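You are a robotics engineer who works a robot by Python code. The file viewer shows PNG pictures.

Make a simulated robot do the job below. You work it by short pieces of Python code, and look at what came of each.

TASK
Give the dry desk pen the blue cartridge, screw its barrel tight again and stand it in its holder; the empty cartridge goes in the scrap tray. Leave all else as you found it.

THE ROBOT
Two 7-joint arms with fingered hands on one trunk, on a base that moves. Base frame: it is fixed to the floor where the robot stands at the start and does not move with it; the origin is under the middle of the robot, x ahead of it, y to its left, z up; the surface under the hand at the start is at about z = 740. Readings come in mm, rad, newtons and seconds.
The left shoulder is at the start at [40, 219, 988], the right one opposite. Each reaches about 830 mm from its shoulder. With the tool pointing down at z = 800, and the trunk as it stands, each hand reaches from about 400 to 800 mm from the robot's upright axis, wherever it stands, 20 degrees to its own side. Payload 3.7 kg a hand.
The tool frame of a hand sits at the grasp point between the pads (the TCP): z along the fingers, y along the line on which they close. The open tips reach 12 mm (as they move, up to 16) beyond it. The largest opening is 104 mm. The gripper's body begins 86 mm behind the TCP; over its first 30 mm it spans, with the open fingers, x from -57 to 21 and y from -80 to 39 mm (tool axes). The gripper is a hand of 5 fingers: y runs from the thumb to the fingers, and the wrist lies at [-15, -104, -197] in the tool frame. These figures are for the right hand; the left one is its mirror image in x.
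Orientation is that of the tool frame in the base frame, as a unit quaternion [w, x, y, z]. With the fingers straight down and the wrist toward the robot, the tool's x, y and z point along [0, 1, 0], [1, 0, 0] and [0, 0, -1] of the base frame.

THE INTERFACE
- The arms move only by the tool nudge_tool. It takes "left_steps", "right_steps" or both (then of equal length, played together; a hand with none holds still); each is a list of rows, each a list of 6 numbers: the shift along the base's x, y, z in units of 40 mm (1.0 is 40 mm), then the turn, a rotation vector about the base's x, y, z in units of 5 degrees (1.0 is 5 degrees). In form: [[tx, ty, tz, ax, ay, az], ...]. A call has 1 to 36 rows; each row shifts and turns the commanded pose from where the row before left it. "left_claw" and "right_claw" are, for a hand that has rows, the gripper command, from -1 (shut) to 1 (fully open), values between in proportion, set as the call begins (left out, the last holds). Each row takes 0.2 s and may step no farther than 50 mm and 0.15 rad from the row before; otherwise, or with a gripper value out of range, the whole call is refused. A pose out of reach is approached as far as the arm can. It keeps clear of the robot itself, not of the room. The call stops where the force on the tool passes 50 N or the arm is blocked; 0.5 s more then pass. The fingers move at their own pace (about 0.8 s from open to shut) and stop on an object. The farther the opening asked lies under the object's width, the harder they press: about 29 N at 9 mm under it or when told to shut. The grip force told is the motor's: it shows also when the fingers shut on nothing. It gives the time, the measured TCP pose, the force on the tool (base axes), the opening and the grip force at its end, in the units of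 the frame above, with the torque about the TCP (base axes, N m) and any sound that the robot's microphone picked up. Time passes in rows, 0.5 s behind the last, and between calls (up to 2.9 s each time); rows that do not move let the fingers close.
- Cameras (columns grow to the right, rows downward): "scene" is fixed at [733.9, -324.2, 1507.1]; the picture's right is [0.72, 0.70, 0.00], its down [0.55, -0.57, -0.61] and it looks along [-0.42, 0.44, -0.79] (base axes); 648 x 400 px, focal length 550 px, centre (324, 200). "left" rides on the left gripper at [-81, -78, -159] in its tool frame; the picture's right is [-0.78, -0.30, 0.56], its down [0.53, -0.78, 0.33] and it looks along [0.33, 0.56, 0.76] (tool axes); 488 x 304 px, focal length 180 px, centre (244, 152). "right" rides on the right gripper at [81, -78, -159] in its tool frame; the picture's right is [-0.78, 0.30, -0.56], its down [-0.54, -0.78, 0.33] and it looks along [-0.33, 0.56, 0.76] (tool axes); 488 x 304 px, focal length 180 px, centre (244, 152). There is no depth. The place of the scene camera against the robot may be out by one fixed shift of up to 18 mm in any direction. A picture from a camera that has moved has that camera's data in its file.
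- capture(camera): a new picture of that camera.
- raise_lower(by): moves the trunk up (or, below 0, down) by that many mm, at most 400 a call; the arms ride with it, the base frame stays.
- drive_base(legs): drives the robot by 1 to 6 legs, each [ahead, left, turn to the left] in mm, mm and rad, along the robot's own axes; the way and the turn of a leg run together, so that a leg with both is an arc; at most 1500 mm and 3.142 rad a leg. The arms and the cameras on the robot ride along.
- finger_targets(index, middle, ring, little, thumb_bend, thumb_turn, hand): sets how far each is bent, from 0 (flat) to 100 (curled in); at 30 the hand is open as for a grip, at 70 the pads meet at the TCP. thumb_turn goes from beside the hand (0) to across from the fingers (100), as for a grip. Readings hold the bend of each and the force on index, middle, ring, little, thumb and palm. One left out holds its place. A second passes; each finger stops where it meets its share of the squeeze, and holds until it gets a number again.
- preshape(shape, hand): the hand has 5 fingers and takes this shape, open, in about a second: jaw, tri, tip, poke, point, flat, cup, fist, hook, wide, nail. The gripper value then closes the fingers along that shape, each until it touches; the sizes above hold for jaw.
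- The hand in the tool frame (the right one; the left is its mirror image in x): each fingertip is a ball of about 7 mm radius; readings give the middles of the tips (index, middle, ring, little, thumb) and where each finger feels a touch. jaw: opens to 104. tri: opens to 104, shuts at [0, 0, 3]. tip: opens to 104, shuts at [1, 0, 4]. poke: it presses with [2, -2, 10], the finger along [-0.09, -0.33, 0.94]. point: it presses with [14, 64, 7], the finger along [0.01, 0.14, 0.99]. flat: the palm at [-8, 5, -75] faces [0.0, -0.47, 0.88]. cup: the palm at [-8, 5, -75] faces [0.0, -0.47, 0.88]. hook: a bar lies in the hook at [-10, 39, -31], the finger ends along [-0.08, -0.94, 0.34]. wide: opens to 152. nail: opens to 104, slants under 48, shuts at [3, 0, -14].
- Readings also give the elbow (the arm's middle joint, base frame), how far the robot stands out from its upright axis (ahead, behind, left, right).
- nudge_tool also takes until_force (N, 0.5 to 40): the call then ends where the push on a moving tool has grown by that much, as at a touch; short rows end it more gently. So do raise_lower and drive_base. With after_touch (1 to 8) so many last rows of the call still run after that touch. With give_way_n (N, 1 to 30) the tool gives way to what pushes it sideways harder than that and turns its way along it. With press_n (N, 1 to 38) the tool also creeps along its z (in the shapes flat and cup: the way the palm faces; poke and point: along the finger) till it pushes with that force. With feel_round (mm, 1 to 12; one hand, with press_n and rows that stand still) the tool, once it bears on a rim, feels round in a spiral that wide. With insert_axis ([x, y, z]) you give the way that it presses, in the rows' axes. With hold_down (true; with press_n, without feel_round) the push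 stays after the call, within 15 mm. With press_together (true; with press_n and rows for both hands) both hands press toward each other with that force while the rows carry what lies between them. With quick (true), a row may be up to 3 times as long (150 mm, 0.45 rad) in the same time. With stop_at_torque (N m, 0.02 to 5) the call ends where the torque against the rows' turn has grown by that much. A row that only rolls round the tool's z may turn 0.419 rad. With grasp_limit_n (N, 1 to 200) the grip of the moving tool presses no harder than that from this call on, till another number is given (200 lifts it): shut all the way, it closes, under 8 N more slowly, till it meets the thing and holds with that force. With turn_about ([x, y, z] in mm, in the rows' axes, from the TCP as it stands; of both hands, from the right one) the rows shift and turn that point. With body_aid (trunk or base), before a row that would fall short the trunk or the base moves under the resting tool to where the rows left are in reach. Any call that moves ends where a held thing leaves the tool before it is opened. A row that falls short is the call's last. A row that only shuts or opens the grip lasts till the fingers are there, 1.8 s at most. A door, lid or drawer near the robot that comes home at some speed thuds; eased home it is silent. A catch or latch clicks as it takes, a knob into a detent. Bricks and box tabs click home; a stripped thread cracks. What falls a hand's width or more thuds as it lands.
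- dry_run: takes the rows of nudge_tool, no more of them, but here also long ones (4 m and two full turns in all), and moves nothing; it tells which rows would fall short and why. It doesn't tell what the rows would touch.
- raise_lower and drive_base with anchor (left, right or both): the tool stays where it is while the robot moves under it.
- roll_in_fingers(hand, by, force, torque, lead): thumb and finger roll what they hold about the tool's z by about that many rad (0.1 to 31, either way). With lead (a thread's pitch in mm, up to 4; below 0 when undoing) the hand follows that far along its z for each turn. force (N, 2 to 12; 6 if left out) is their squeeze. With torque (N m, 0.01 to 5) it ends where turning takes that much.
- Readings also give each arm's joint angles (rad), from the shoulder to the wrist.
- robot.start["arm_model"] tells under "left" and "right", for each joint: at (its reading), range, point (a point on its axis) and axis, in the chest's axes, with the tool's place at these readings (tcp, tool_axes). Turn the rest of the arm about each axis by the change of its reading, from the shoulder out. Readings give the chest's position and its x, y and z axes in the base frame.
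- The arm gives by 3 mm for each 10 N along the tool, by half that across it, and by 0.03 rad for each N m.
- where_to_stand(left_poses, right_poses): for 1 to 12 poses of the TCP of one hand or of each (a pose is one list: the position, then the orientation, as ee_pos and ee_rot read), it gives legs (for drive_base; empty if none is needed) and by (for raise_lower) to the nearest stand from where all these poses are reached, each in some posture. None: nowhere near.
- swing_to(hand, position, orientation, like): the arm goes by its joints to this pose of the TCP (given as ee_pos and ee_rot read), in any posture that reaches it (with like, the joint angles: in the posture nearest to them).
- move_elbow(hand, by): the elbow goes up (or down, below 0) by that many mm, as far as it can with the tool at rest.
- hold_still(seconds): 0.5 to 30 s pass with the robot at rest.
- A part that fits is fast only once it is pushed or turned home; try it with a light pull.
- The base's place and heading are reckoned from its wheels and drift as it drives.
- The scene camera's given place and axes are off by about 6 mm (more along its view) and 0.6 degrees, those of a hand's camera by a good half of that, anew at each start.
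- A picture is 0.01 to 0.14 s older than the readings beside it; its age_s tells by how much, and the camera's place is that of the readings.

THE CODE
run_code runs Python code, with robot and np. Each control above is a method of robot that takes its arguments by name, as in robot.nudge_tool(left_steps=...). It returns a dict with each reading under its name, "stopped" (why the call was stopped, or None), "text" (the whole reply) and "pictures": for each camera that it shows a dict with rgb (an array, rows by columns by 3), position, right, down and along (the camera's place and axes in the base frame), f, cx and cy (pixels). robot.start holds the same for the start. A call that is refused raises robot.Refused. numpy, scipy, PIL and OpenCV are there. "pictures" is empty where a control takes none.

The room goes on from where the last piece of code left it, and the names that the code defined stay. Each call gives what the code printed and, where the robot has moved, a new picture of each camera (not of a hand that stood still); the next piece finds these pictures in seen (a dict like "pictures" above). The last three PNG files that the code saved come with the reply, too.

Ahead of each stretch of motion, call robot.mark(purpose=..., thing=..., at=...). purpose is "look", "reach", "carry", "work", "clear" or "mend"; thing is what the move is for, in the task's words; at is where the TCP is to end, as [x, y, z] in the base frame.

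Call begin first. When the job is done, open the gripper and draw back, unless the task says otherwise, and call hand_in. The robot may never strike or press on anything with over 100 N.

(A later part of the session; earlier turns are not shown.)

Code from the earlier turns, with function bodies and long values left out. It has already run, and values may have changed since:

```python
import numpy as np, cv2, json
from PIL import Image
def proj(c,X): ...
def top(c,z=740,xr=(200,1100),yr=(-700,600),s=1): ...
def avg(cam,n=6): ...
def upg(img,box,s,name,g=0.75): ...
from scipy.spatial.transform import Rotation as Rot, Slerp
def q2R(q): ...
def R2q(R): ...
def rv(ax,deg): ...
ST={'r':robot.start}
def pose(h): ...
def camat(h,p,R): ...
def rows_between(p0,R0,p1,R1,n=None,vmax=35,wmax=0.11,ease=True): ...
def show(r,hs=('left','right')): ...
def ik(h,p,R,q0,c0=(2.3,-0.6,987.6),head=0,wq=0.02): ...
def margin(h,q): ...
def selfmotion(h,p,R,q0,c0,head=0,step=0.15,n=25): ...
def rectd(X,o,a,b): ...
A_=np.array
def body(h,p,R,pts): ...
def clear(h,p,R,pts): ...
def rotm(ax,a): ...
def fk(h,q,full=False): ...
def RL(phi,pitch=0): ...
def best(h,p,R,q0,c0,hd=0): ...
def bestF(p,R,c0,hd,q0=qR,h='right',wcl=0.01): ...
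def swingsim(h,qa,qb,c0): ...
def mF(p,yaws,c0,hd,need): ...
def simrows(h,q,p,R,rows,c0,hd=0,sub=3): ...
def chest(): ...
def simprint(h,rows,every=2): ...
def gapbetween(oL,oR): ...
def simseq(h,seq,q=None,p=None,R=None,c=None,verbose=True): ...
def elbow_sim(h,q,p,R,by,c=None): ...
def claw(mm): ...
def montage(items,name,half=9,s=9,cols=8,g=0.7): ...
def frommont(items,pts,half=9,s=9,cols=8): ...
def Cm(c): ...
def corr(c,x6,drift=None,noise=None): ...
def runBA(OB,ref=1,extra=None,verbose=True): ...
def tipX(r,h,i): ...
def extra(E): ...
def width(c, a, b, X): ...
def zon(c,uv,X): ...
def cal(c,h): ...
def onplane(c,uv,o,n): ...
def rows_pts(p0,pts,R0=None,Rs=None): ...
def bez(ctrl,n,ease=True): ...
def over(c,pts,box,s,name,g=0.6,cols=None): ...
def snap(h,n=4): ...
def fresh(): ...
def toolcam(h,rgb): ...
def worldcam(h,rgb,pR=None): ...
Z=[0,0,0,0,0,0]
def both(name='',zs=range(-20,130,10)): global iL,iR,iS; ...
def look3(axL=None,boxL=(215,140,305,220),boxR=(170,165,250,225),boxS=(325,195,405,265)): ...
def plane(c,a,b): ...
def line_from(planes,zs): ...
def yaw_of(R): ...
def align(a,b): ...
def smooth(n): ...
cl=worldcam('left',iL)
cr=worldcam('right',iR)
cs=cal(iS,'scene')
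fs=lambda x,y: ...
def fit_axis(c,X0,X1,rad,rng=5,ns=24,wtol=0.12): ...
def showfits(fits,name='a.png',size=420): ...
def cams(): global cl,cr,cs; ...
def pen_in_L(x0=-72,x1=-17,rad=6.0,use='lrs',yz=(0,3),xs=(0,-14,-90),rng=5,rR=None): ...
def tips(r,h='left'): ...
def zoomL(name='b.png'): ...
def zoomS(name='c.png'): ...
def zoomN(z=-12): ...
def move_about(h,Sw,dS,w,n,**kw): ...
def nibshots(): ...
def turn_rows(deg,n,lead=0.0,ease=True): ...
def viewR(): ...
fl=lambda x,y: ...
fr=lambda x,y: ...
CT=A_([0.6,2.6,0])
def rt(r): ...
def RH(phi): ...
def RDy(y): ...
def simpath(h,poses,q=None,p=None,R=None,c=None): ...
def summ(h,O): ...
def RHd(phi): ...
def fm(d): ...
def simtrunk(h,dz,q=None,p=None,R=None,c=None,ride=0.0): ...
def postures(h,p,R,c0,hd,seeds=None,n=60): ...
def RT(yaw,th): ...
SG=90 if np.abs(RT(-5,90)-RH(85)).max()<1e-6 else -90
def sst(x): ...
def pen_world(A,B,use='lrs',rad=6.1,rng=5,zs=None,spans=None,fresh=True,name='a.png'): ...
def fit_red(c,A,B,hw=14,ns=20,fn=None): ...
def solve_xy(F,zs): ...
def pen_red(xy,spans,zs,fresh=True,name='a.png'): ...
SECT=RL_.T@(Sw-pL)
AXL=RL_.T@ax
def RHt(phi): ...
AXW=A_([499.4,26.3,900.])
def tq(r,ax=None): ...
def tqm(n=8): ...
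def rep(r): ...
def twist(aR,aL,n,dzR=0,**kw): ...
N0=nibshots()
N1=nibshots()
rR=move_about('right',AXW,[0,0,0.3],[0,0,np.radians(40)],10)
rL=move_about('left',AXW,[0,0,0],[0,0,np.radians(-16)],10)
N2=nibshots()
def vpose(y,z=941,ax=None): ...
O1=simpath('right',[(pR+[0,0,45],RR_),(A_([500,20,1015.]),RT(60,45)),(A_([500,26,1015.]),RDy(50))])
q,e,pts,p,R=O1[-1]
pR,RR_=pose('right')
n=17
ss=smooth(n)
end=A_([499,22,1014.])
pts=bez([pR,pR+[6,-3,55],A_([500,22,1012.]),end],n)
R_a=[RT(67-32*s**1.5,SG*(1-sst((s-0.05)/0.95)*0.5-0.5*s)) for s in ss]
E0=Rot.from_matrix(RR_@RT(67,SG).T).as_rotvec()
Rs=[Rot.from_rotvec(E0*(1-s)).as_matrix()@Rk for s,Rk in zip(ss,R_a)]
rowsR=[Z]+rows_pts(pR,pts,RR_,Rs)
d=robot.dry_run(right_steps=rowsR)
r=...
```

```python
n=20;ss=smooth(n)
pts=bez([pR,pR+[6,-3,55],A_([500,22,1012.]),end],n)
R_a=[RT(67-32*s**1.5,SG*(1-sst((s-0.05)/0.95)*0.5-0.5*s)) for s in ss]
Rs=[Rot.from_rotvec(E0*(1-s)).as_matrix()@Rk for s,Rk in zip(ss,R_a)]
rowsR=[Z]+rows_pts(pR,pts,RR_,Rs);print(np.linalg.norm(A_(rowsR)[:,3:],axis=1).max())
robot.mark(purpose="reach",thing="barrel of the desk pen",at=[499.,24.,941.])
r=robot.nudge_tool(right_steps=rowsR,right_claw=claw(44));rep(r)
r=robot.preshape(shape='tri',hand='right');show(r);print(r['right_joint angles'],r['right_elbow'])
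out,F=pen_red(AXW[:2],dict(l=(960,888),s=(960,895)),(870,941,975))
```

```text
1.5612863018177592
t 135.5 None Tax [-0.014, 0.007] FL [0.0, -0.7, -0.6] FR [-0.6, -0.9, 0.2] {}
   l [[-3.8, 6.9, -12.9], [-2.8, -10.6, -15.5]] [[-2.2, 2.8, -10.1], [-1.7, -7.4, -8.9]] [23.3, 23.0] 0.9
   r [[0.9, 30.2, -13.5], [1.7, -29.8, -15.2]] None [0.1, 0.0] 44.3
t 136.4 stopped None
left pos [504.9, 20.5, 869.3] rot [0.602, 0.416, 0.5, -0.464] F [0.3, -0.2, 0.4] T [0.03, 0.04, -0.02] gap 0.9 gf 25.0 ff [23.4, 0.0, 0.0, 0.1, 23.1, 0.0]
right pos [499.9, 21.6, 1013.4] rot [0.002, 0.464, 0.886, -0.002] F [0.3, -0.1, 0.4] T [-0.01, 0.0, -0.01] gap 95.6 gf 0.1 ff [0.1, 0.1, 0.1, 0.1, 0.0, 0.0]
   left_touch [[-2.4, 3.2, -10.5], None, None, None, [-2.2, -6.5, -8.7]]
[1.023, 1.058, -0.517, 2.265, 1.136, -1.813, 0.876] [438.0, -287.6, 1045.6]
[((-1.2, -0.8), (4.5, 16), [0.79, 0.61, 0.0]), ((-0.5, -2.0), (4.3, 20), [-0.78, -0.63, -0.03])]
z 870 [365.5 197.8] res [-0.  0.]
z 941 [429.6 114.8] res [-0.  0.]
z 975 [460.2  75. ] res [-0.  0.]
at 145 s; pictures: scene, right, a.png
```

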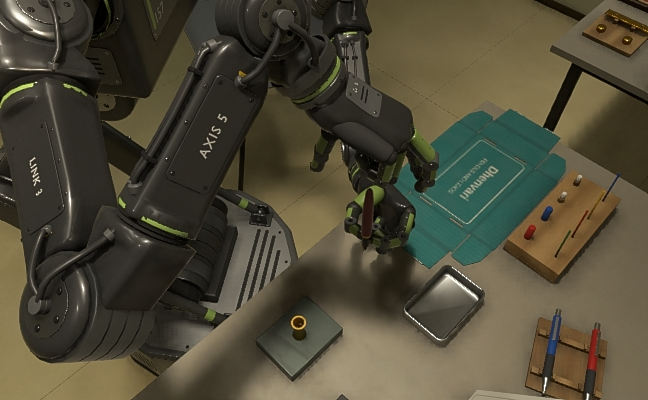

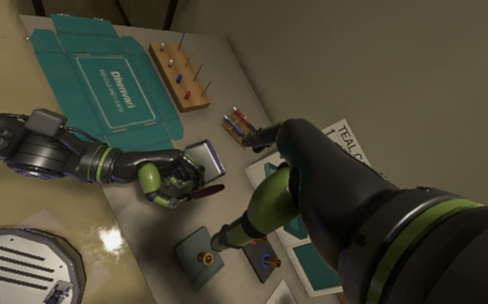

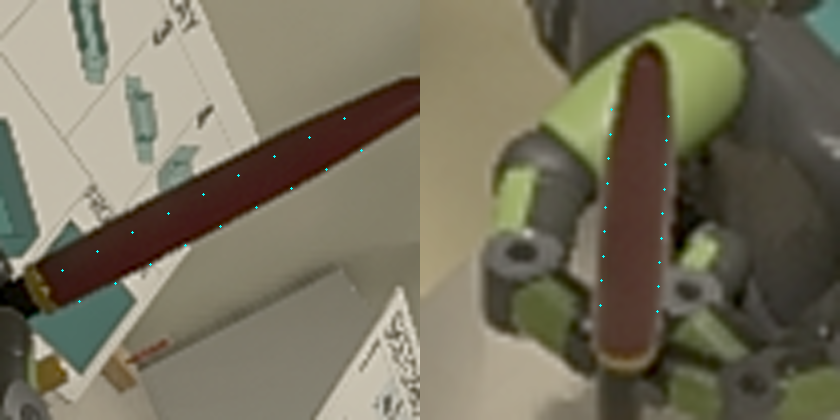

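```python
def fit_any(k_,xy,span,mode,rad=6.1,rng=5):
    c={'l':cl,'r':cr,'s':cs}[k_];A=A_([*xy,span[0]]);B=A_([*xy,span[1]])
    return fit_red(c,A,B) if mode=='c' else fit_axis(c,A,B,rad,rng,wtol=0.08)
def pen_any(xy,spec,zs,fresh=True,name='a.png',rad=6.1,rng=5):
    if fresh: cams()
    F=[fit_any(k_,xy,sp,m_,rad,rng) for k_,sp,m_ in spec];showfits(F,name)
    print([(tuple(float(v) for v in f_['off']),f_['k'],f_['plane'][1].round(2).tolist()) for f_ in F]);return solve_xy(F,zs),F
out,F=pen_any(AXW[:2],[('l',(950,888),'e'),('r',(965,890),'c'),('s',(955,890),'c')],(870,941,975),fresh=False)
pL,RL_=pose('left');print(pL+RL_@SECT,RL_@AXL)
for o in out: print((RL_.T@(o-pL)).round(1))
solve_xy(F[:2],(870,941,975));solve_xy(F[1:],(870,941,975))
```

```text
[((0.8, 2.1), 1.04, [0.78, 0.62, 0.02]), ((0.6, 1.4), (3.8, 16), [0.19, 0.98, 0.02]), ((-0.5, -2.1), (4.3, 20), [-0.78, -0.63, -0.03])]
z 870 [501.3  28.5] res [0.5 0.  0.5]
z 941 [499.7  27.5] res [0.1 0.  0.1]
z 975 [498.9  27. ] res [-0.1 -0.  -0.1]
[500.29331064  28.88704731 871.10340603] [ 5.58097379e-05 -1.14830907e-03  9.99999339e-01]
[-2.1 -1.7 -8.4]
[-72.2  -0.9   3.2]
[-105.7   -0.5    8.8]
z 870 [500.5  28.7] res [0. 0.]
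z 941 [499.6  27.5] res [0. 0.]
z 975 [499.1  27. ] res [0. 0.]
z 870 [502.1  28.4] res [ 0. -0.]
z 941 [499.8  27.5] res [-0.  0.]
z 975 [498.7  27.1] res [0. 0.]
at 145 s; pictures: a.png
```

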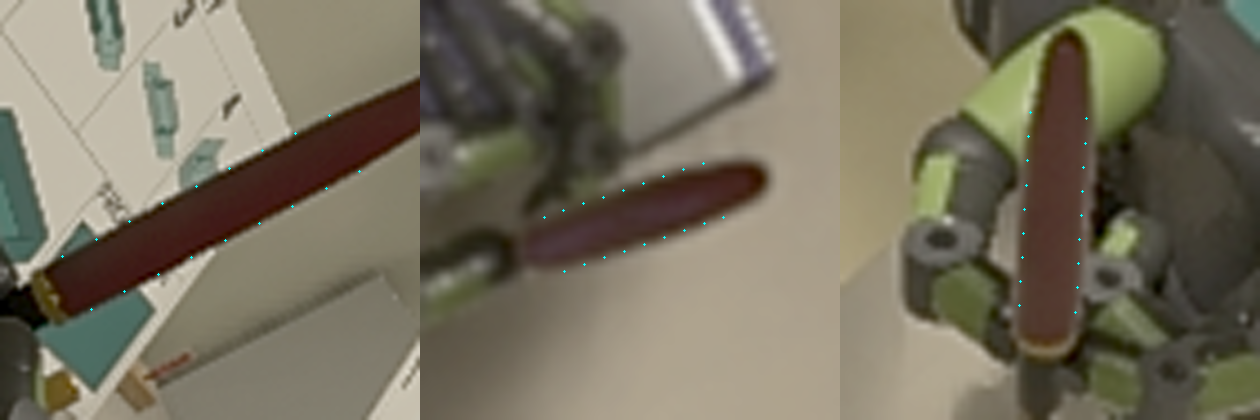

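```python
AXW=A_([499.7,27.5,900.]);Y0=15;Y1=170
pR,RR_=pose('right');tg,Rt=vpose(Y0)
rowsR=rows_between(pR,RR_,tg,Rt,n=7)
full=rowsR+[[0,0,0,0,0,(Y1-Y0)/5/20]]*20
print(robot.dry_run(right_steps=full)['text'])
robot.mark(purpose="reach",thing="barrel of the desk pen",at=[float(v) for v in tg.round()])
r=robot.nudge_tool(right_steps=rowsR,right_claw=claw(28));show(r);print(r['right_joint angles'],r['right_elbow'])
cams();pR,RR_=pose('right');print(RR_.T@(A_([*AXW[:2],pR[2]])-pR));rt(r)
viewR()
```

```text
every row is in reach
right fingertips at the last pose, as now bent (base frame): [[439.0, 28.0, 938.0], [440.0, 45.0, 937.0], [507.0, 49.0, 997.0], [510.0, 60.0, 1003.0], [554.0, 16.0, 940.0]]
t 149.3 stopped None
left pos [504.9, 20.5, 869.3] rot [0.602, 0.416, 0.5, -0.464] F [-0.5, -0.6, 0.3] T [-0.01, 0.01, 0.01] gap 0.9 gf 25.1 ff [23.3, 0.0, 0.0, 0.0, 23.1, 0.0]
right pos [496.2, 24.8, 941.2] rot [0.001, 0.606, 0.796, -0.002] F [-0.3, 0.4, 0.2] T [-0.02, 0.03, 0.02] gap 28.8 gf 0.1 ff [0.0, 0.0, 0.0, 0.1, 0.1, 0.0]
   left_touch [[-2.0, 3.5, -10.2], None, None, None, [-2.3, -6.9, -8.9]]
   right joints allow a turn about the tool's z of [1.571, -4.189]
[0.934, 1.025, -0.735, 2.339, 0.841, -1.869, 1.274] [437.4, -280.3, 1025.2]
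[ 1.67104701  4.09235675 -0.01476854]
R tips [[7.8, 20.5, 3.7], [-9.2, 20.1, 2.9], [1.0, -18.9, 2.5]] touch None ff [0.0, 0.0, 0.0, 0.1, 0.1, 0.0] bend [60.0, 61.0, 96.0, 97.0, 59.0, 100.0] Tz L/R 0.01 0.02
at 149 s; pictures: scene, right, a.png, b.png
```

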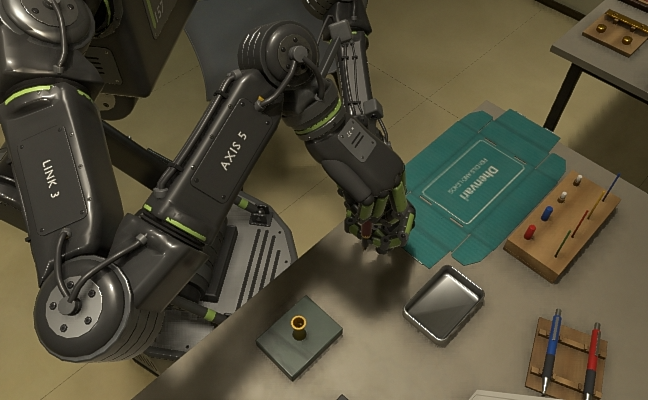

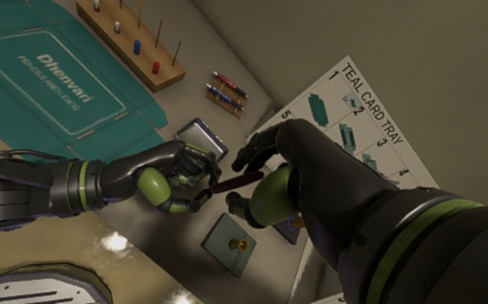

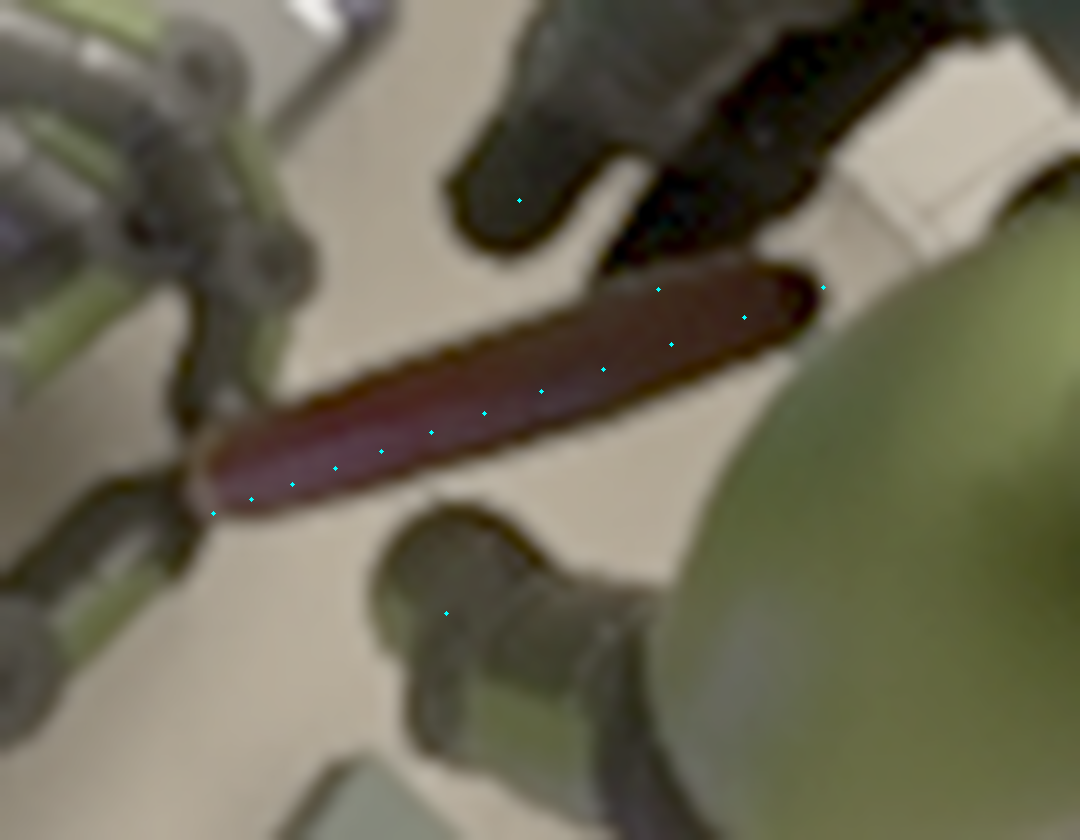

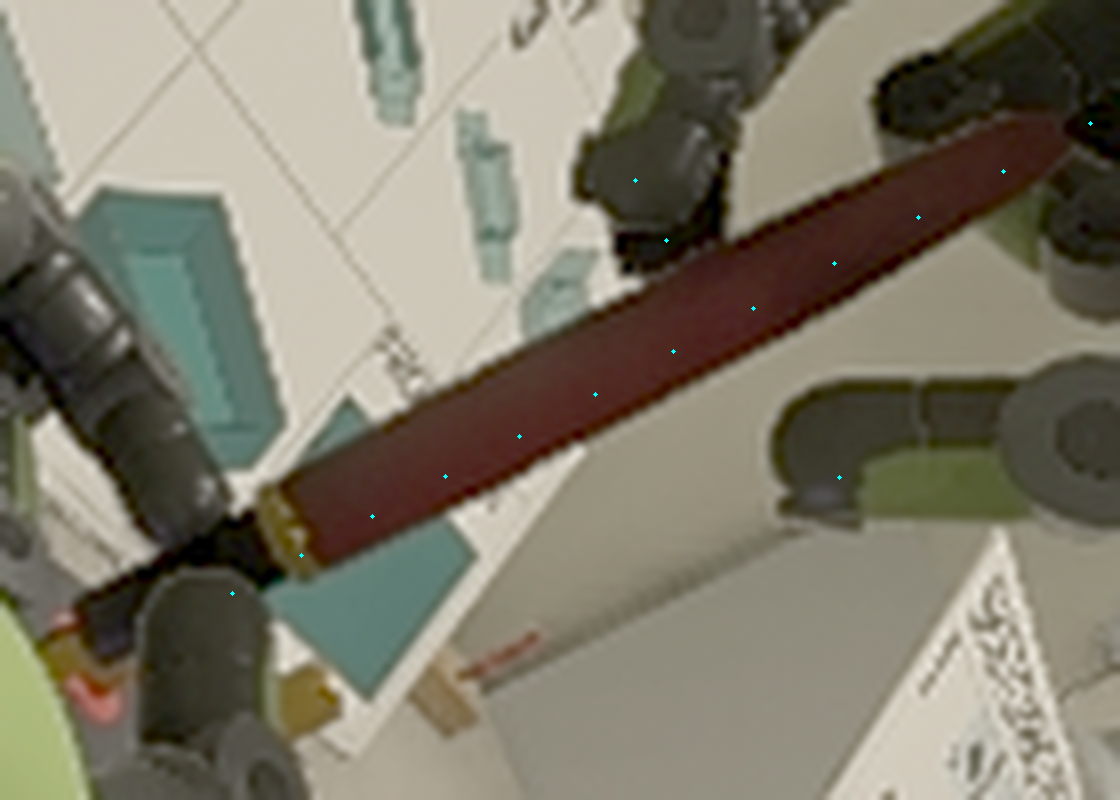

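```python
dc=RR_@A_([1.0,1.3,0])
robot.mark(purpose="work",thing="barrel of the desk pen",at=[float(v) for v in vpose(Y1)[0].round()])
r=robot.nudge_tool(right_steps=[list(dc/40)+[0,0,0],Z,Z],right_claw=-1,grasp_limit_n=10);rep(r);rt(r);print(r['left_mean force'] if 'left_mean force' in r else '',r.get('right_mean force'))
def stroke(deg,lift,n=19,still=3,**kw):
    p,R=pose('right');C=p+R@CT
    wt=np.ones(n);wt[[0,-1]]=0.55;s=np.cumsum(wt)/wt.sum()
    Rs=[rv('z',deg*k)@R for k in s];pts=[C+[0,0,lift*k]-Rk@CT for k,Rk in zip(s,Rs)]
    r=robot.nudge_tool(right_steps=rows_pts(p,pts,R,Rs)+[Z]*still,**kw);rep(r);rt(r);print('mean',r.get('left_mean force'),r.get('right_mean force'),'pos',r['right_ee_pos'],'yaw',round(yaw_of(pose('right')[1])));return r
def bandshot(s=10,hw=30):
    pL,RL_=pose('left');c=worldcam('left',avg('left',4)['rgb']);uv=proj(c,pL+RL_@(SECT+AXL*12)).astype(int);im=c['rgb'][uv[1]-hw:uv[1]+hw,uv[0]-hw:uv[0]+hw]
    return cv2.resize((255*(im/255.)**.5).astype(np.uint8),None,fx=s,fy=s,interpolation=cv2.INTER_LANCZOS4)
BS=[bandshot()]
r=stroke(Y1-Y0,1.8,n=20);BS.append(bandshot());Image.fromarray(np.hstack(BS[-2:])).save('a.png')
```

```text
t 150.4 None Tax [-0.012, -0.008] FL [-0.5, 0.3, -0.7] FR [0.1, -0.6, -1.1] {}
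   l [[-3.8, 6.9, -12.9], [-2.3, -10.2, -14.8]] [[-1.0, 2.8, -9.6], [-2.7, -7.6, -9.9]] [23.8, 23.6] 1.0
   r [[8.4, 7.6, 5.5], [-0.6, -13.5, 2.8]] [[4.0, 3.2, 4.8], [-1.7, -6.9, 3.8]] [0.9, 0.7] 6.3
R tips [[8.4, 7.6, 5.5], [-8.3, 11.4, 4.2], [-0.6, -13.5, 2.8]] touch [[4.0, 3.2, 4.8], [-5.7, 5.9, 5.0], None, None, [-1.7, -6.9, 3.8]] ff [0.9, 0.3, 0.1, 0.0, 0.7, 0.1] bend [68.0, 67.0, 95.0, 96.0, 65.0, 100.0] Tz L/R -0.01 -0.01
[-0.51, 0.3, -0.39] [-0.09, -0.13, -0.1]
t 155.1 None Tax [-0.006, -0.001] FL [0.4, 0.2, 2.5] FR [-0.3, -0.7, -1.7] {}
   l [[-3.8, 6.9, -12.9], [-2.3, -10.2, -14.8]] [[-1.6, 3.2, -9.9], [-0.9, -7.1, -10.1]] [26.3, 24.1] 0.9
   r [[9.2, 7.1, 4.0], [0.1, -10.1, 3.6]] [[3.7, 4.5, 3.5], [-0.4, -5.6, 2.7]] [2.9, 9.9] 4.2
R tips [[9.2, 7.1, 4.0], [-9.7, 9.9, 3.6], [0.1, -10.1, 3.6]] touch [[3.7, 4.5, 3.5], [-6.1, 7.3, 6.0], None, None, [-0.4, -5.6, 2.7]] ff [2.9, 8.8, 0.0, 0.0, 9.9, 0.0] bend [69.0, 68.0, 100.0, 100.0, 68.0, 100.0] Tz L/R -0.01 0.0
mean [0.52, 0.84, 1.93] [-0.43, -0.4, -2.33] pos [501.6, 28.4, 944.3] yaw 170
at 155 s; pictures: scene, right, a.png
```

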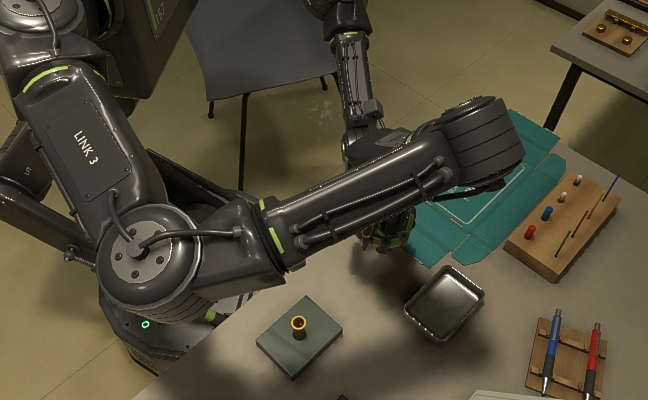

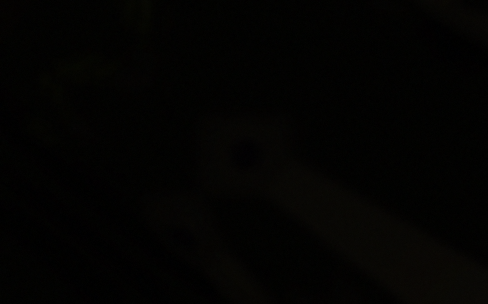

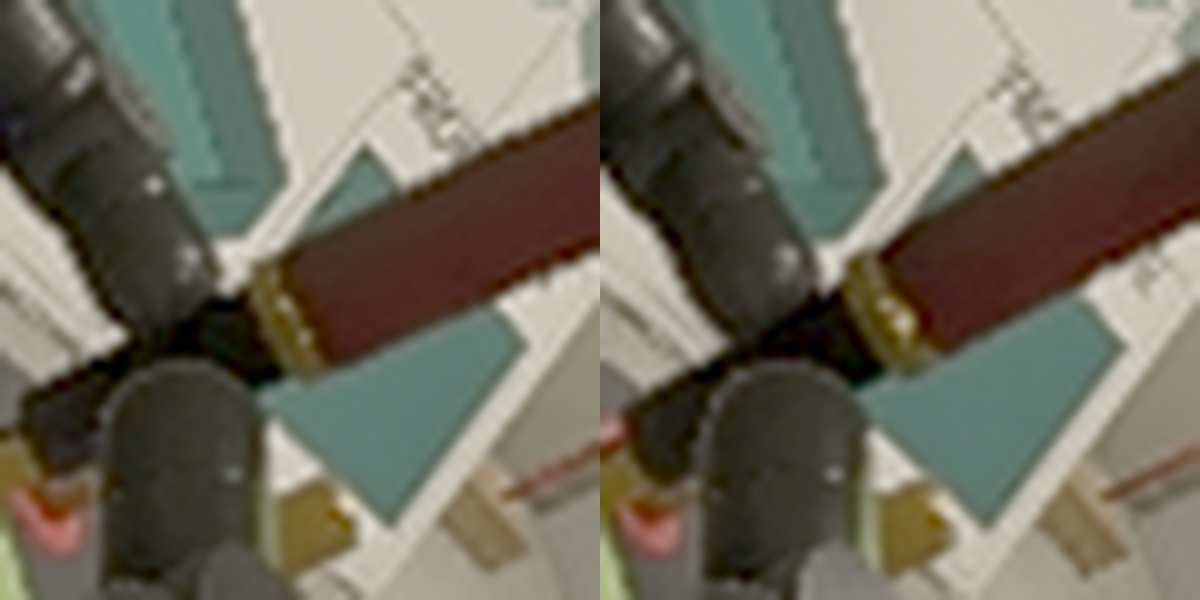

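```python
def back(y_from,y_to,dz,n=7,gap=25):
    Ra=RDy(y_from);ys=y_from+(y_to-y_from)*np.arange(1,n+1)/n
    Rs=[RDy(y) for y in ys];pts=[A_([0,0,dz*(i+1)/n])-Rk@CT for i,Rk in enumerate(Rs)]
    rows=[Z]+rows_pts(-Ra@CT,pts,Ra,Rs)
    try: r=robot.nudge_tool(right_steps=rows,right_claw=claw(gap))
    except robot.Refused as ex:
        print('refused',ex);rows=[Z]+[[0,0,0]+x[3:] for x in rows[1:]]+[list(A_(rows)[:,:3].sum(0))+[0,0,0]];r=robot.nudge_tool(right_steps=rows,right_claw=claw(gap))
    ST['r']=r;p,R=pose('right');print('back: t',r['time_s'],r['stopped'],'centre',(p+R@CT).round(1),'yaw',round(yaw_of(R)),'q',r['right_joint angles']);return r
def fwd(y_from,y_to,lift,n=None,still=3,**kw):
    n=n or int(np.ceil(abs(y_to-y_from)/8.4))+1
    wt=np.ones(n);wt[[0,-1]]=0.55;s=np.cumsum(wt)/wt.sum();Ra=RDy(y_from)
    Rs=[RDy(y_from+(y_to-y_from)*k) for k in s];pts=[A_([0,0,lift*k])-Rk@CT for k,Rk in zip(s,Rs)]
    r=robot.nudge_tool(right_steps=[Z]+rows_pts(-Ra@CT,pts,Ra,Rs)+[Z]*still,right_claw=-1,**kw);rep(r);rt(r)
    p,R=pose('right');print('mean',r.get('left_mean force'),r.get('right_mean force'),'centre',(p+R@CT).round(1),'yaw',round(yaw_of(R)));return r
TURNED=102+155
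robot.mark(purpose="work",thing="barrel of the desk pen",at=[float(v) for v in vpose(160)[0].round()])
r=back(170,12,-1.8);print(r['left_contact_force'])
r=fwd(12,162,1.8);TURNED+=150;BS.append(bandshot());Image.fromarray(np.hstack(BS[-3:])).save('a.png')
```

```text
back: t 158.0 None centre [499.8  28.8 940.8] yaw 12 q [1.304, 1.122, -1.162, 2.334, 0.939, -1.744, 1.473]
[0.3, -0.2, 0.2]
t 163.4 None Tax [0.039, 0.013] FL [0.6, 0.9, 0.4] FR [-2.2, 0.3, 0.4] {}
   l [[-3.8, 6.9, -12.9], [-3.2, -10.5, -14.5]] [[-3.7, 3.4, -8.6], [0.4, -5.0, -8.8]] [24.1, 23.5] 0.3
   r [[8.0, 6.3, 3.8], [0.3, -12.7, 2.0]] [[4.4, 2.3, 3.3], [-1.6, -6.6, 2.2]] [1.4, 6.2] 4.1
R tips [[8.0, 6.3, 3.8], [-8.9, 8.8, 4.3], [0.3, -12.7, 2.0]] touch [[4.4, 2.3, 3.3], [-5.8, 4.9, 3.4], None, None, [-1.6, -6.6, 2.2]] ff [1.4, 6.0, 0.1, 0.0, 6.2, 0.0] bend [70.0, 69.0, 100.0, 100.0, 67.0, 100.0] Tz L/R 0.03 0.01
mean [1.06, 0.65, 0.39] [-0.98, -0.95, -0.41] centre [499.7  28.6 942.4] yaw 162
at 163 s; pictures: scene, right, a.png
```

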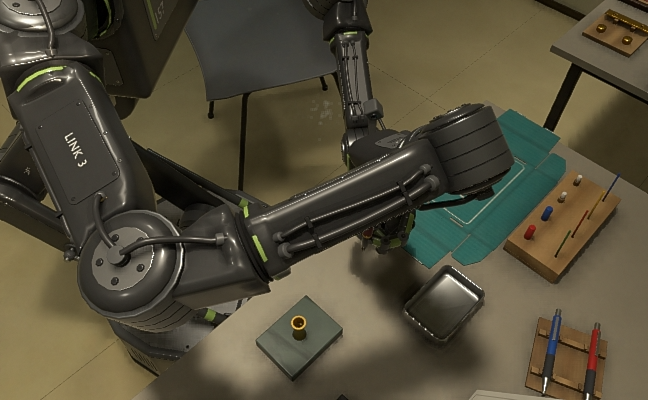

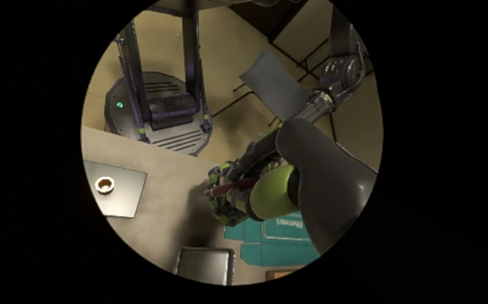

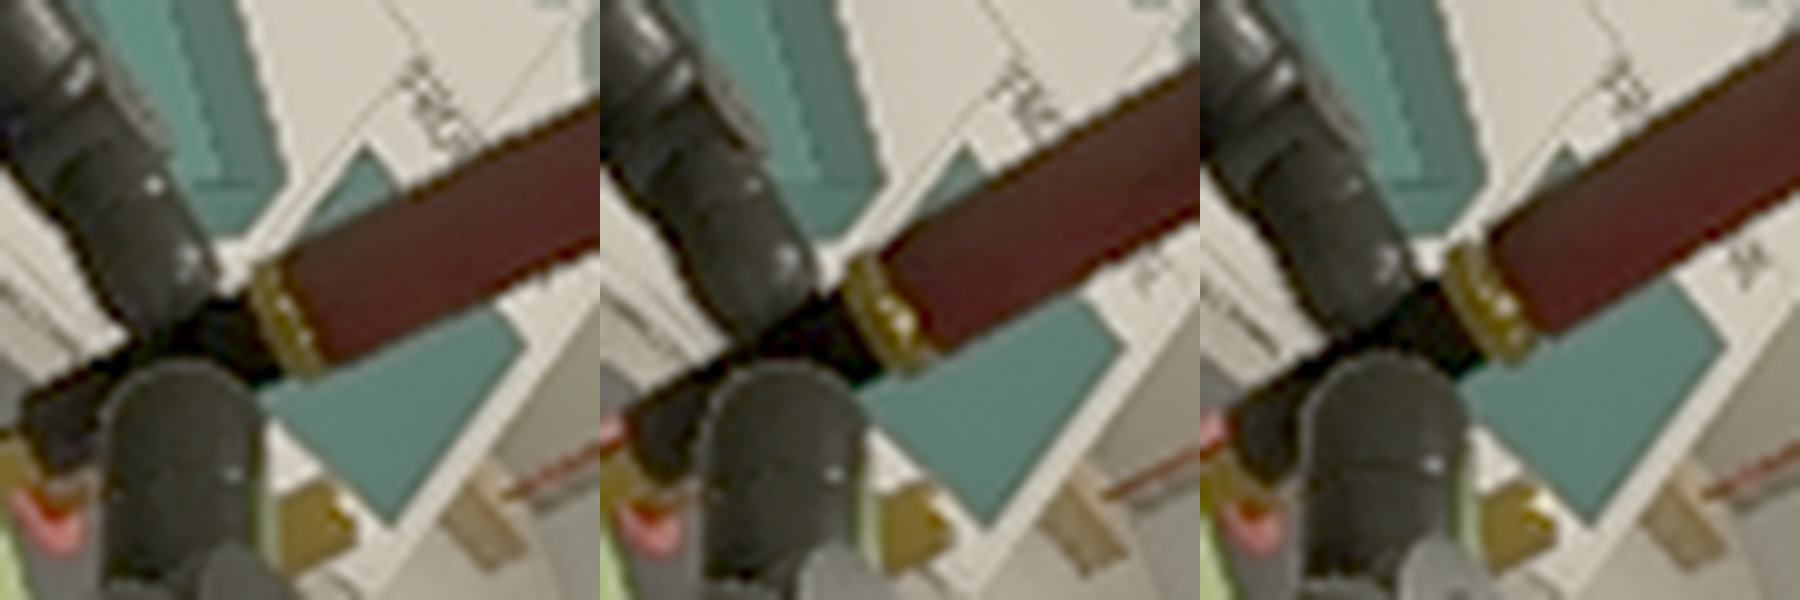

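```python
r=ST['r'];print(r['right_joint angles'],r['right_elbow'],r['right_torque'],r['right_contact_force'])
def camgap(h,p,R,pts):
    cpos=p+R@A_([81 if h=='right' else -81,-78,-159.]);a,b=pts[3],pts[5];t=np.clip((cpos-a)@(b-a)/((b-a)@(b-a)),0,1);return np.linalg.norm(cpos-a-(b-a)*t),t
c0,hd=chest();p,R=pose('right');q=A_(r['right_joint angles'])
for y in (170,162,150,140,120,90,50,12):
    pp,RR2=vpose(y);q,e,pts=ik('right',pp,RR2,q,c0,hd);print(y,q.round(2),np.round(camgap('right',pp,RR2,pts),2))
def tri_c(r):
    f=A_(r['right_fingertips'])[[0,1,4]][:,:2];M=2*A_([f[0]-f[1],f[0]-f[2]]);b=A_([f[0]@f[0]-f[1]@f[1],f[0]@f[0]-f[2]@f[2]]);c=np.linalg.solve(M,b);return c.round(1),round(float(np.linalg.norm(f[0]-c)),1)
print(tri_c(r))
cams();upg(iS['rgb'],(360,70,560,270),5,'a.png',0.6);upg(iL,(200,30,420,230),5,'b.png',0.6)
```

```text
[1.314, 0.932, -1.096, 1.501, 2.059, -1.848, -1.524] [463.5, -238.2, 1071.3] [-0.02, 0.02, 0.01] [-2.2, 0.3, 0.4]
170 [ 1.32  0.89 -1.11  1.46  2.05 -1.92 -1.63] [16.25  0.64]
162 [ 1.3   0.93 -1.1   1.5   2.06 -1.84 -1.53] [16.23  0.64]
150 [ 1.28  1.   -1.08  1.56  2.06 -1.72 -1.37] [31.24  0.65]
140 [ 1.26  1.06 -1.07  1.63  2.05 -1.6  -1.23] [47.28  0.67]
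120 [ 1.23  1.19 -1.07  1.77  2.   -1.38 -0.92] [78.17  0.75]
90 [ 1.22  1.33 -1.1   2.01  1.75 -1.11 -0.33] [105.58   0.95]
50 [ 1.25  1.34 -1.14  2.26  1.19 -1.2   0.7 ] [106.67   1.  ]
12 [ 1.29  1.12 -1.17  2.33  0.93 -1.74  1.48] [106.68   1.  ]
(array([-1.7, -0.8]), 12.0)
at 163 s; pictures: a.png, b.png
```

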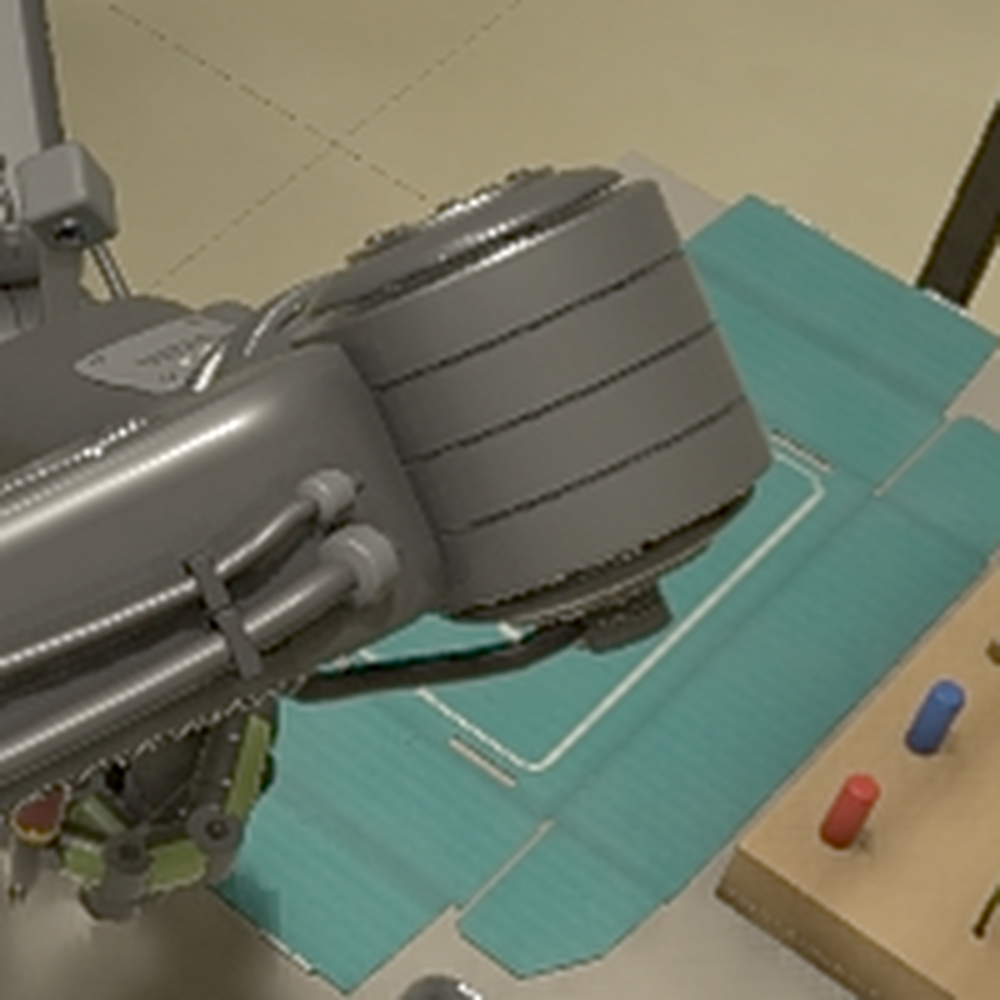

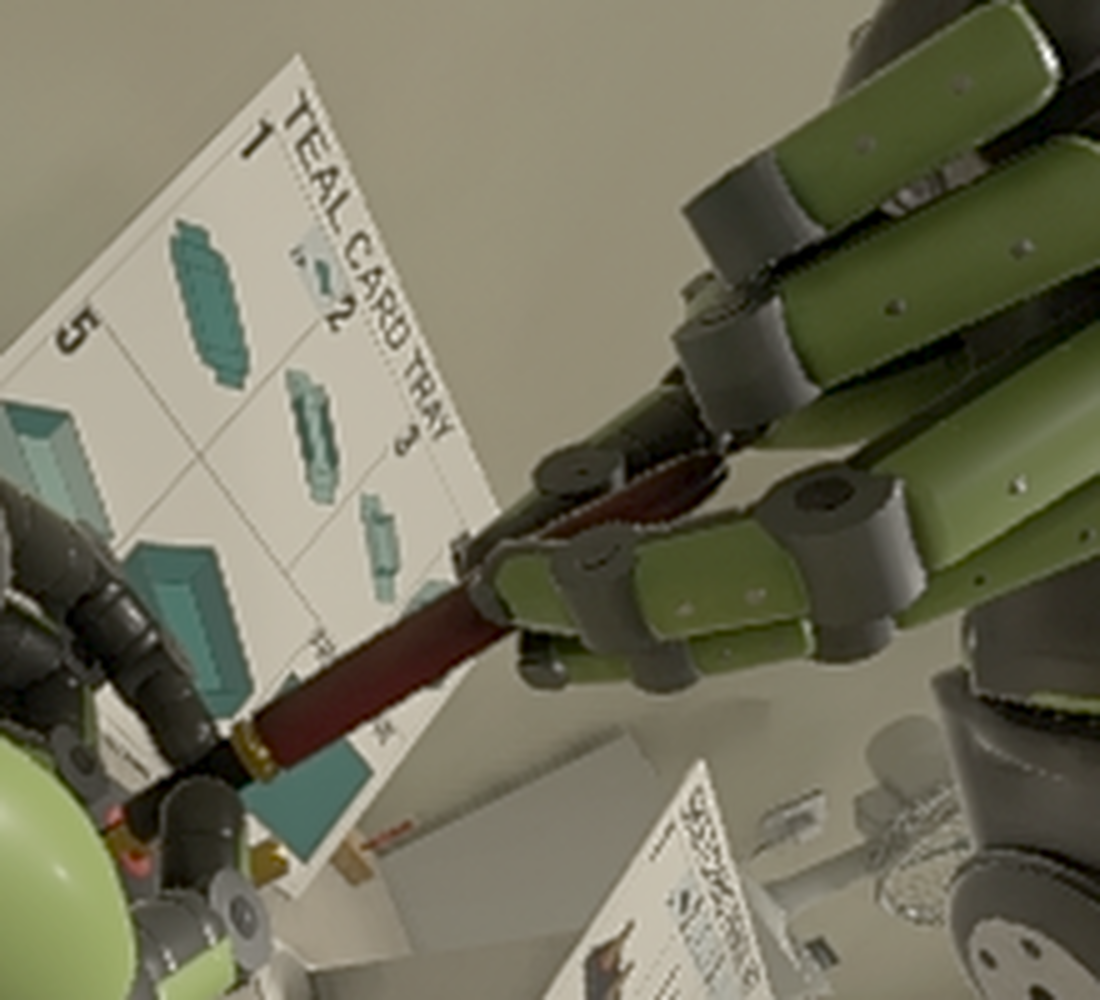

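```python
CT_old=CT.copy();CT=A_([-1.5,0.0,0]);p,R=pose('right')
d=A_([499.7,27.5,0])-(p+R@CT)*[1,1,0];print(d)
r=robot.nudge_tool(right_steps=[[d[0]/80,d[1]/80,0.025,0,0,0]]*2+[Z]*3);rep(r);rt(r);print('mean',r.get('left_mean force'),r.get('right_mean force'),r['right_ee_pos'],tri_c(r))
BS.append(bandshot());Image.fromarray(np.hstack(BS[-3:])).save('a.png')
```

```text
[-3.1526945  -2.33004021  0.        ]
t 164.8 None Tax [0.004, -0.001] FL [0.2, 0.5, 3.7] FR [-0.4, -0.3, -3.0] {}
   l [[-3.8, 6.9, -12.9], [-2.4, -10.8, -15.0]] [[-3.3, 3.6, -9.1], [-0.1, -6.4, -8.3]] [23.1, 23.0] 0.3
   r [[8.5, 4.4, 3.2], [-0.6, -12.9, 2.9]] [[4.0, 2.2, 2.8], [-2.0, -7.1, 3.7]] [1.9, 9.0] 5.1
R tips [[8.5, 4.4, 3.2], [-7.7, 9.5, 3.0], [-0.6, -12.9, 2.9]] touch [[4.0, 2.2, 2.8], [-6.7, 5.2, 4.6], None, None, [-2.0, -7.1, 3.7]] ff [1.9, 8.9, 0.0, 0.1, 9.0, 0.0] bend [71.0, 68.0, 100.0, 100.0, 66.0, 100.0] Tz L/R 0.0 0.0
mean [0.3, 0.36, 2.67] [-0.15, -0.01, -2.61] [500.2, 26.6, 943.2] (array([-2.1, -1.1]), 11.9)
at 165 s; pictures: scene, a.png
```

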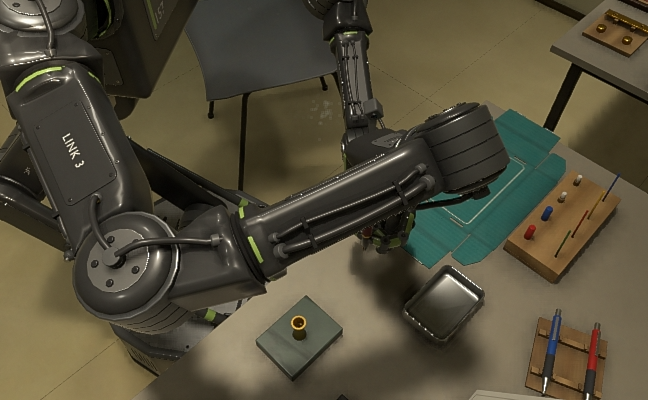

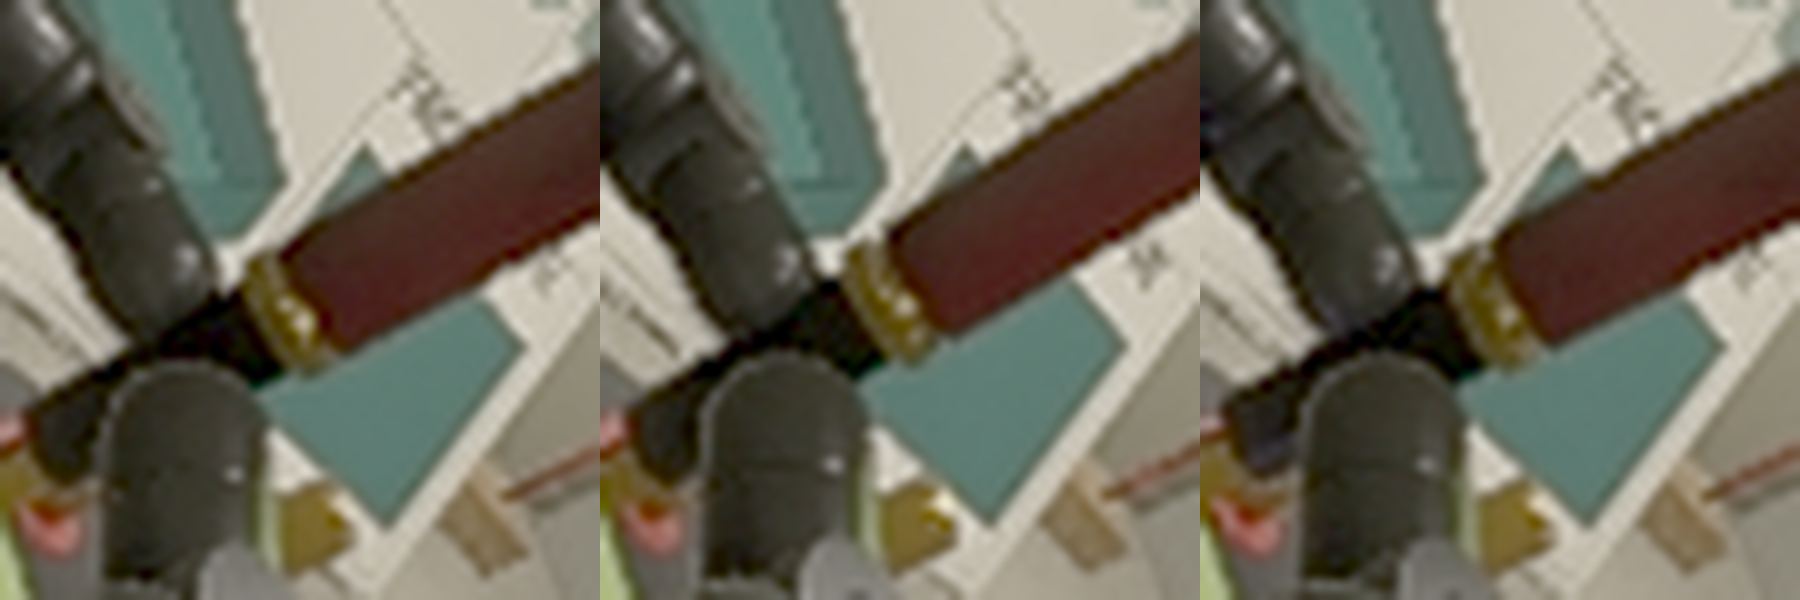

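```python
robot.mark(purpose="work",thing="barrel of the desk pen",at=[float(v) for v in vpose(135)[0].round()])
print(robot.dry_run(right_steps=[[0,0,0,0,0,-167/5/20]]*20)['text'])
r=back(162,-5,-3.0,n=8);print(r['left_contact_force'],r['right_elbow'])
r=fwd(-5,135,2.4);TURNED+=140;print(tri_c(r),r['right_joint angles'],TURNED);BS.append(bandshot());Image.fromarray(np.hstack(BS[-3:])).save('a.png')
```

```text
every row is in reach
right fingertips at the last pose, as now bent (base frame): [[505.0, 34.0, 942.0], [508.0, 17.0, 941.0], [493.0, 1.0, 1011.0], [490.0, -10.0, 1015.0], [486.0, 26.0, 942.0]]
back: t 167.7 None centre [500.4  28.2 944.1] yaw -5 q [1.367, 1.005, -1.239, 2.278, 0.941, -1.953, 1.77]
[0.6, -0.1, 0.2] [458.9, -259.1, 1083.3]
t 173.1 None Tax [-0.018, 0.0] FL [-0.5, 1.4, 0.1] FR [0.0, 0.0, -0.4] {}
   l [[-3.8, 6.9, -12.9], [-2.8, -11.1, -15.3]] [[-3.2, 2.7, -9.1], [-0.7, -5.8, -9.5]] [24.7, 23.8] 0.8
   r [[9.2, 3.1, 3.0], [-0.5, -11.2, 2.1]] [[3.1, 2.7, 4.2], [-1.8, -6.1, 1.9]] [1.1, 7.4] 5.3
R tips [[9.2, 3.1, 3.0], [-10.4, 10.2, 4.2], [-0.5, -11.2, 2.1]] touch [[3.1, 2.7, 4.2], [-7.6, 6.1, 3.2], None, None, [-1.8, -6.1, 1.9]] ff [1.1, 6.9, 0.0, 0.1, 7.4, 0.0] bend [71.0, 67.0, 100.0, 100.0, 66.0, 100.0] Tz L/R -0.02 0.0
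mean [0.59, 0.17, 0.17] [-0.46, -0.33, -0.67] centre [498.9  27.1 943.6] yaw 135
(array([-2.7,  0.8]), 12.2) [1.339, 1.115, -1.168, 1.679, 2.087, -1.52, -1.161] 547
at 173 s; pictures: scene, right, a.png
```

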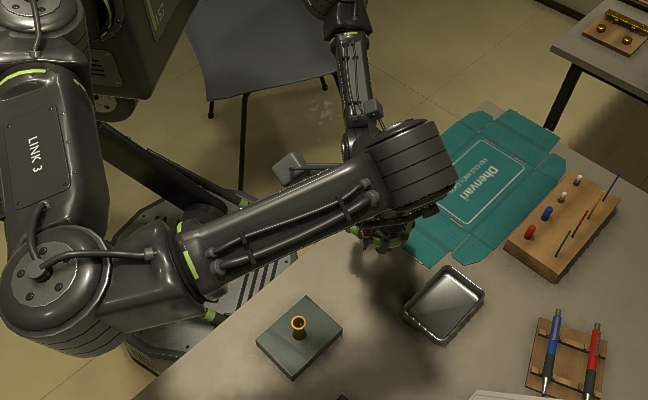

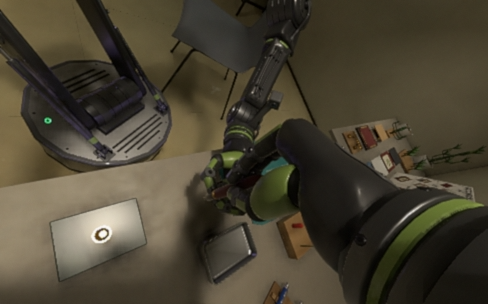

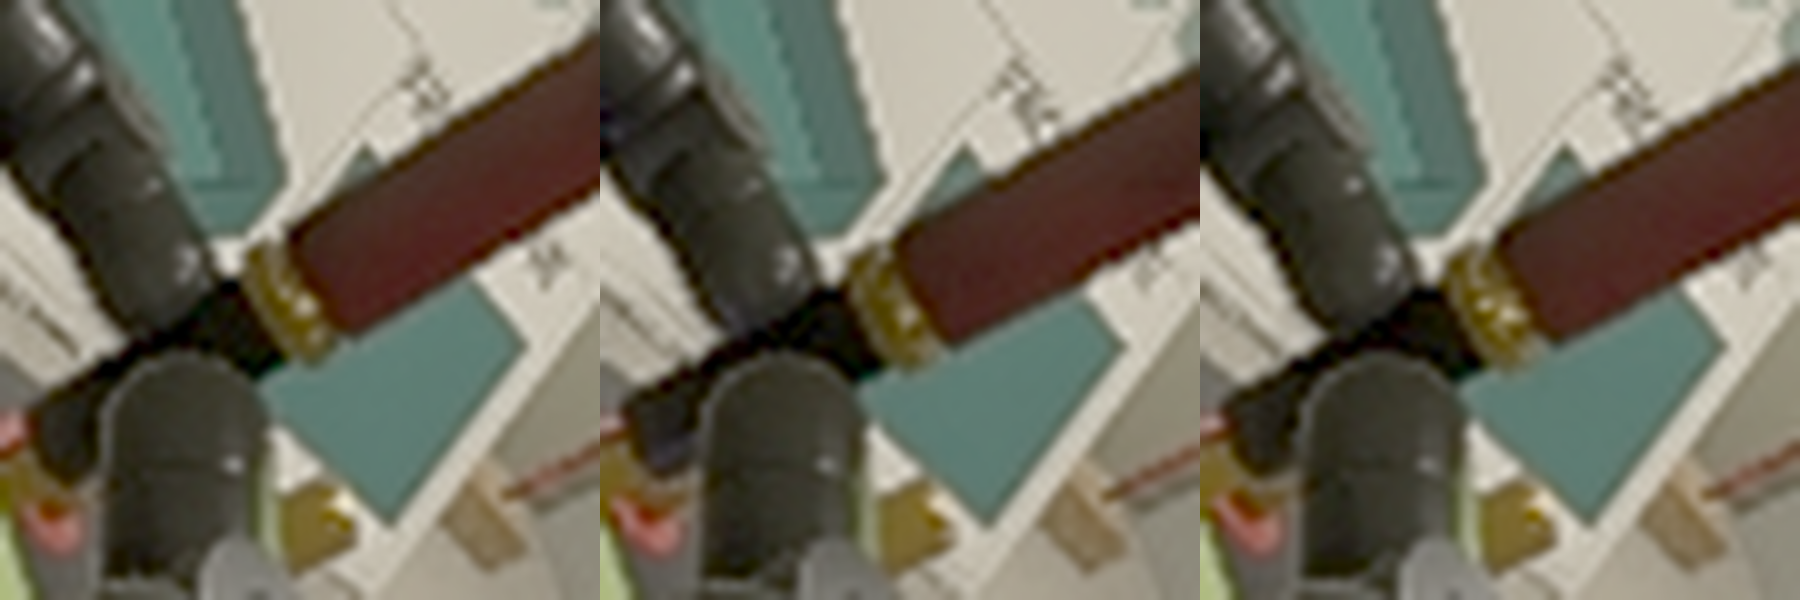

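```python
def pull(mm,n=2):
    r=robot.nudge_tool(right_steps=[[0,0,mm/40/n,0,0,0]]*n+[Z]*3);rep(r);print('mean',r.get('left_mean force'),r.get('right_mean force'),r['right_ee_pos'],tri_c(r));return r
r=pull(2.5);BS.append(bandshot());Image.fromarray(np.hstack(BS[-3:])).save('a.png')
```

```text
t 174.4 None Tax [0.03, 0.001] FL [1.2, 0.4, 2.5] FR [0.2, -0.5, -2.6] {}
   l [[-3.8, 6.9, -12.9], [-2.8, -11.1, -15.3]] [[-2.9, 3.7, -9.2], [-1.6, -5.7, -10.2]] [24.9, 23.8] 0.8
   r [[8.3, 3.4, 3.1], [-0.5, -11.2, 2.1]] [[3.3, 2.8, 2.1], [-1.5, -6.0, 1.2]] [1.3, 7.2] 6.0
mean [0.4, 0.54, 2.28] [-1.14, -0.29, -2.07] [497.7, 26.0, 943.6] (array([-3.4,  0.5]), 12.0)
at 174 s; pictures: scene, a.png
```

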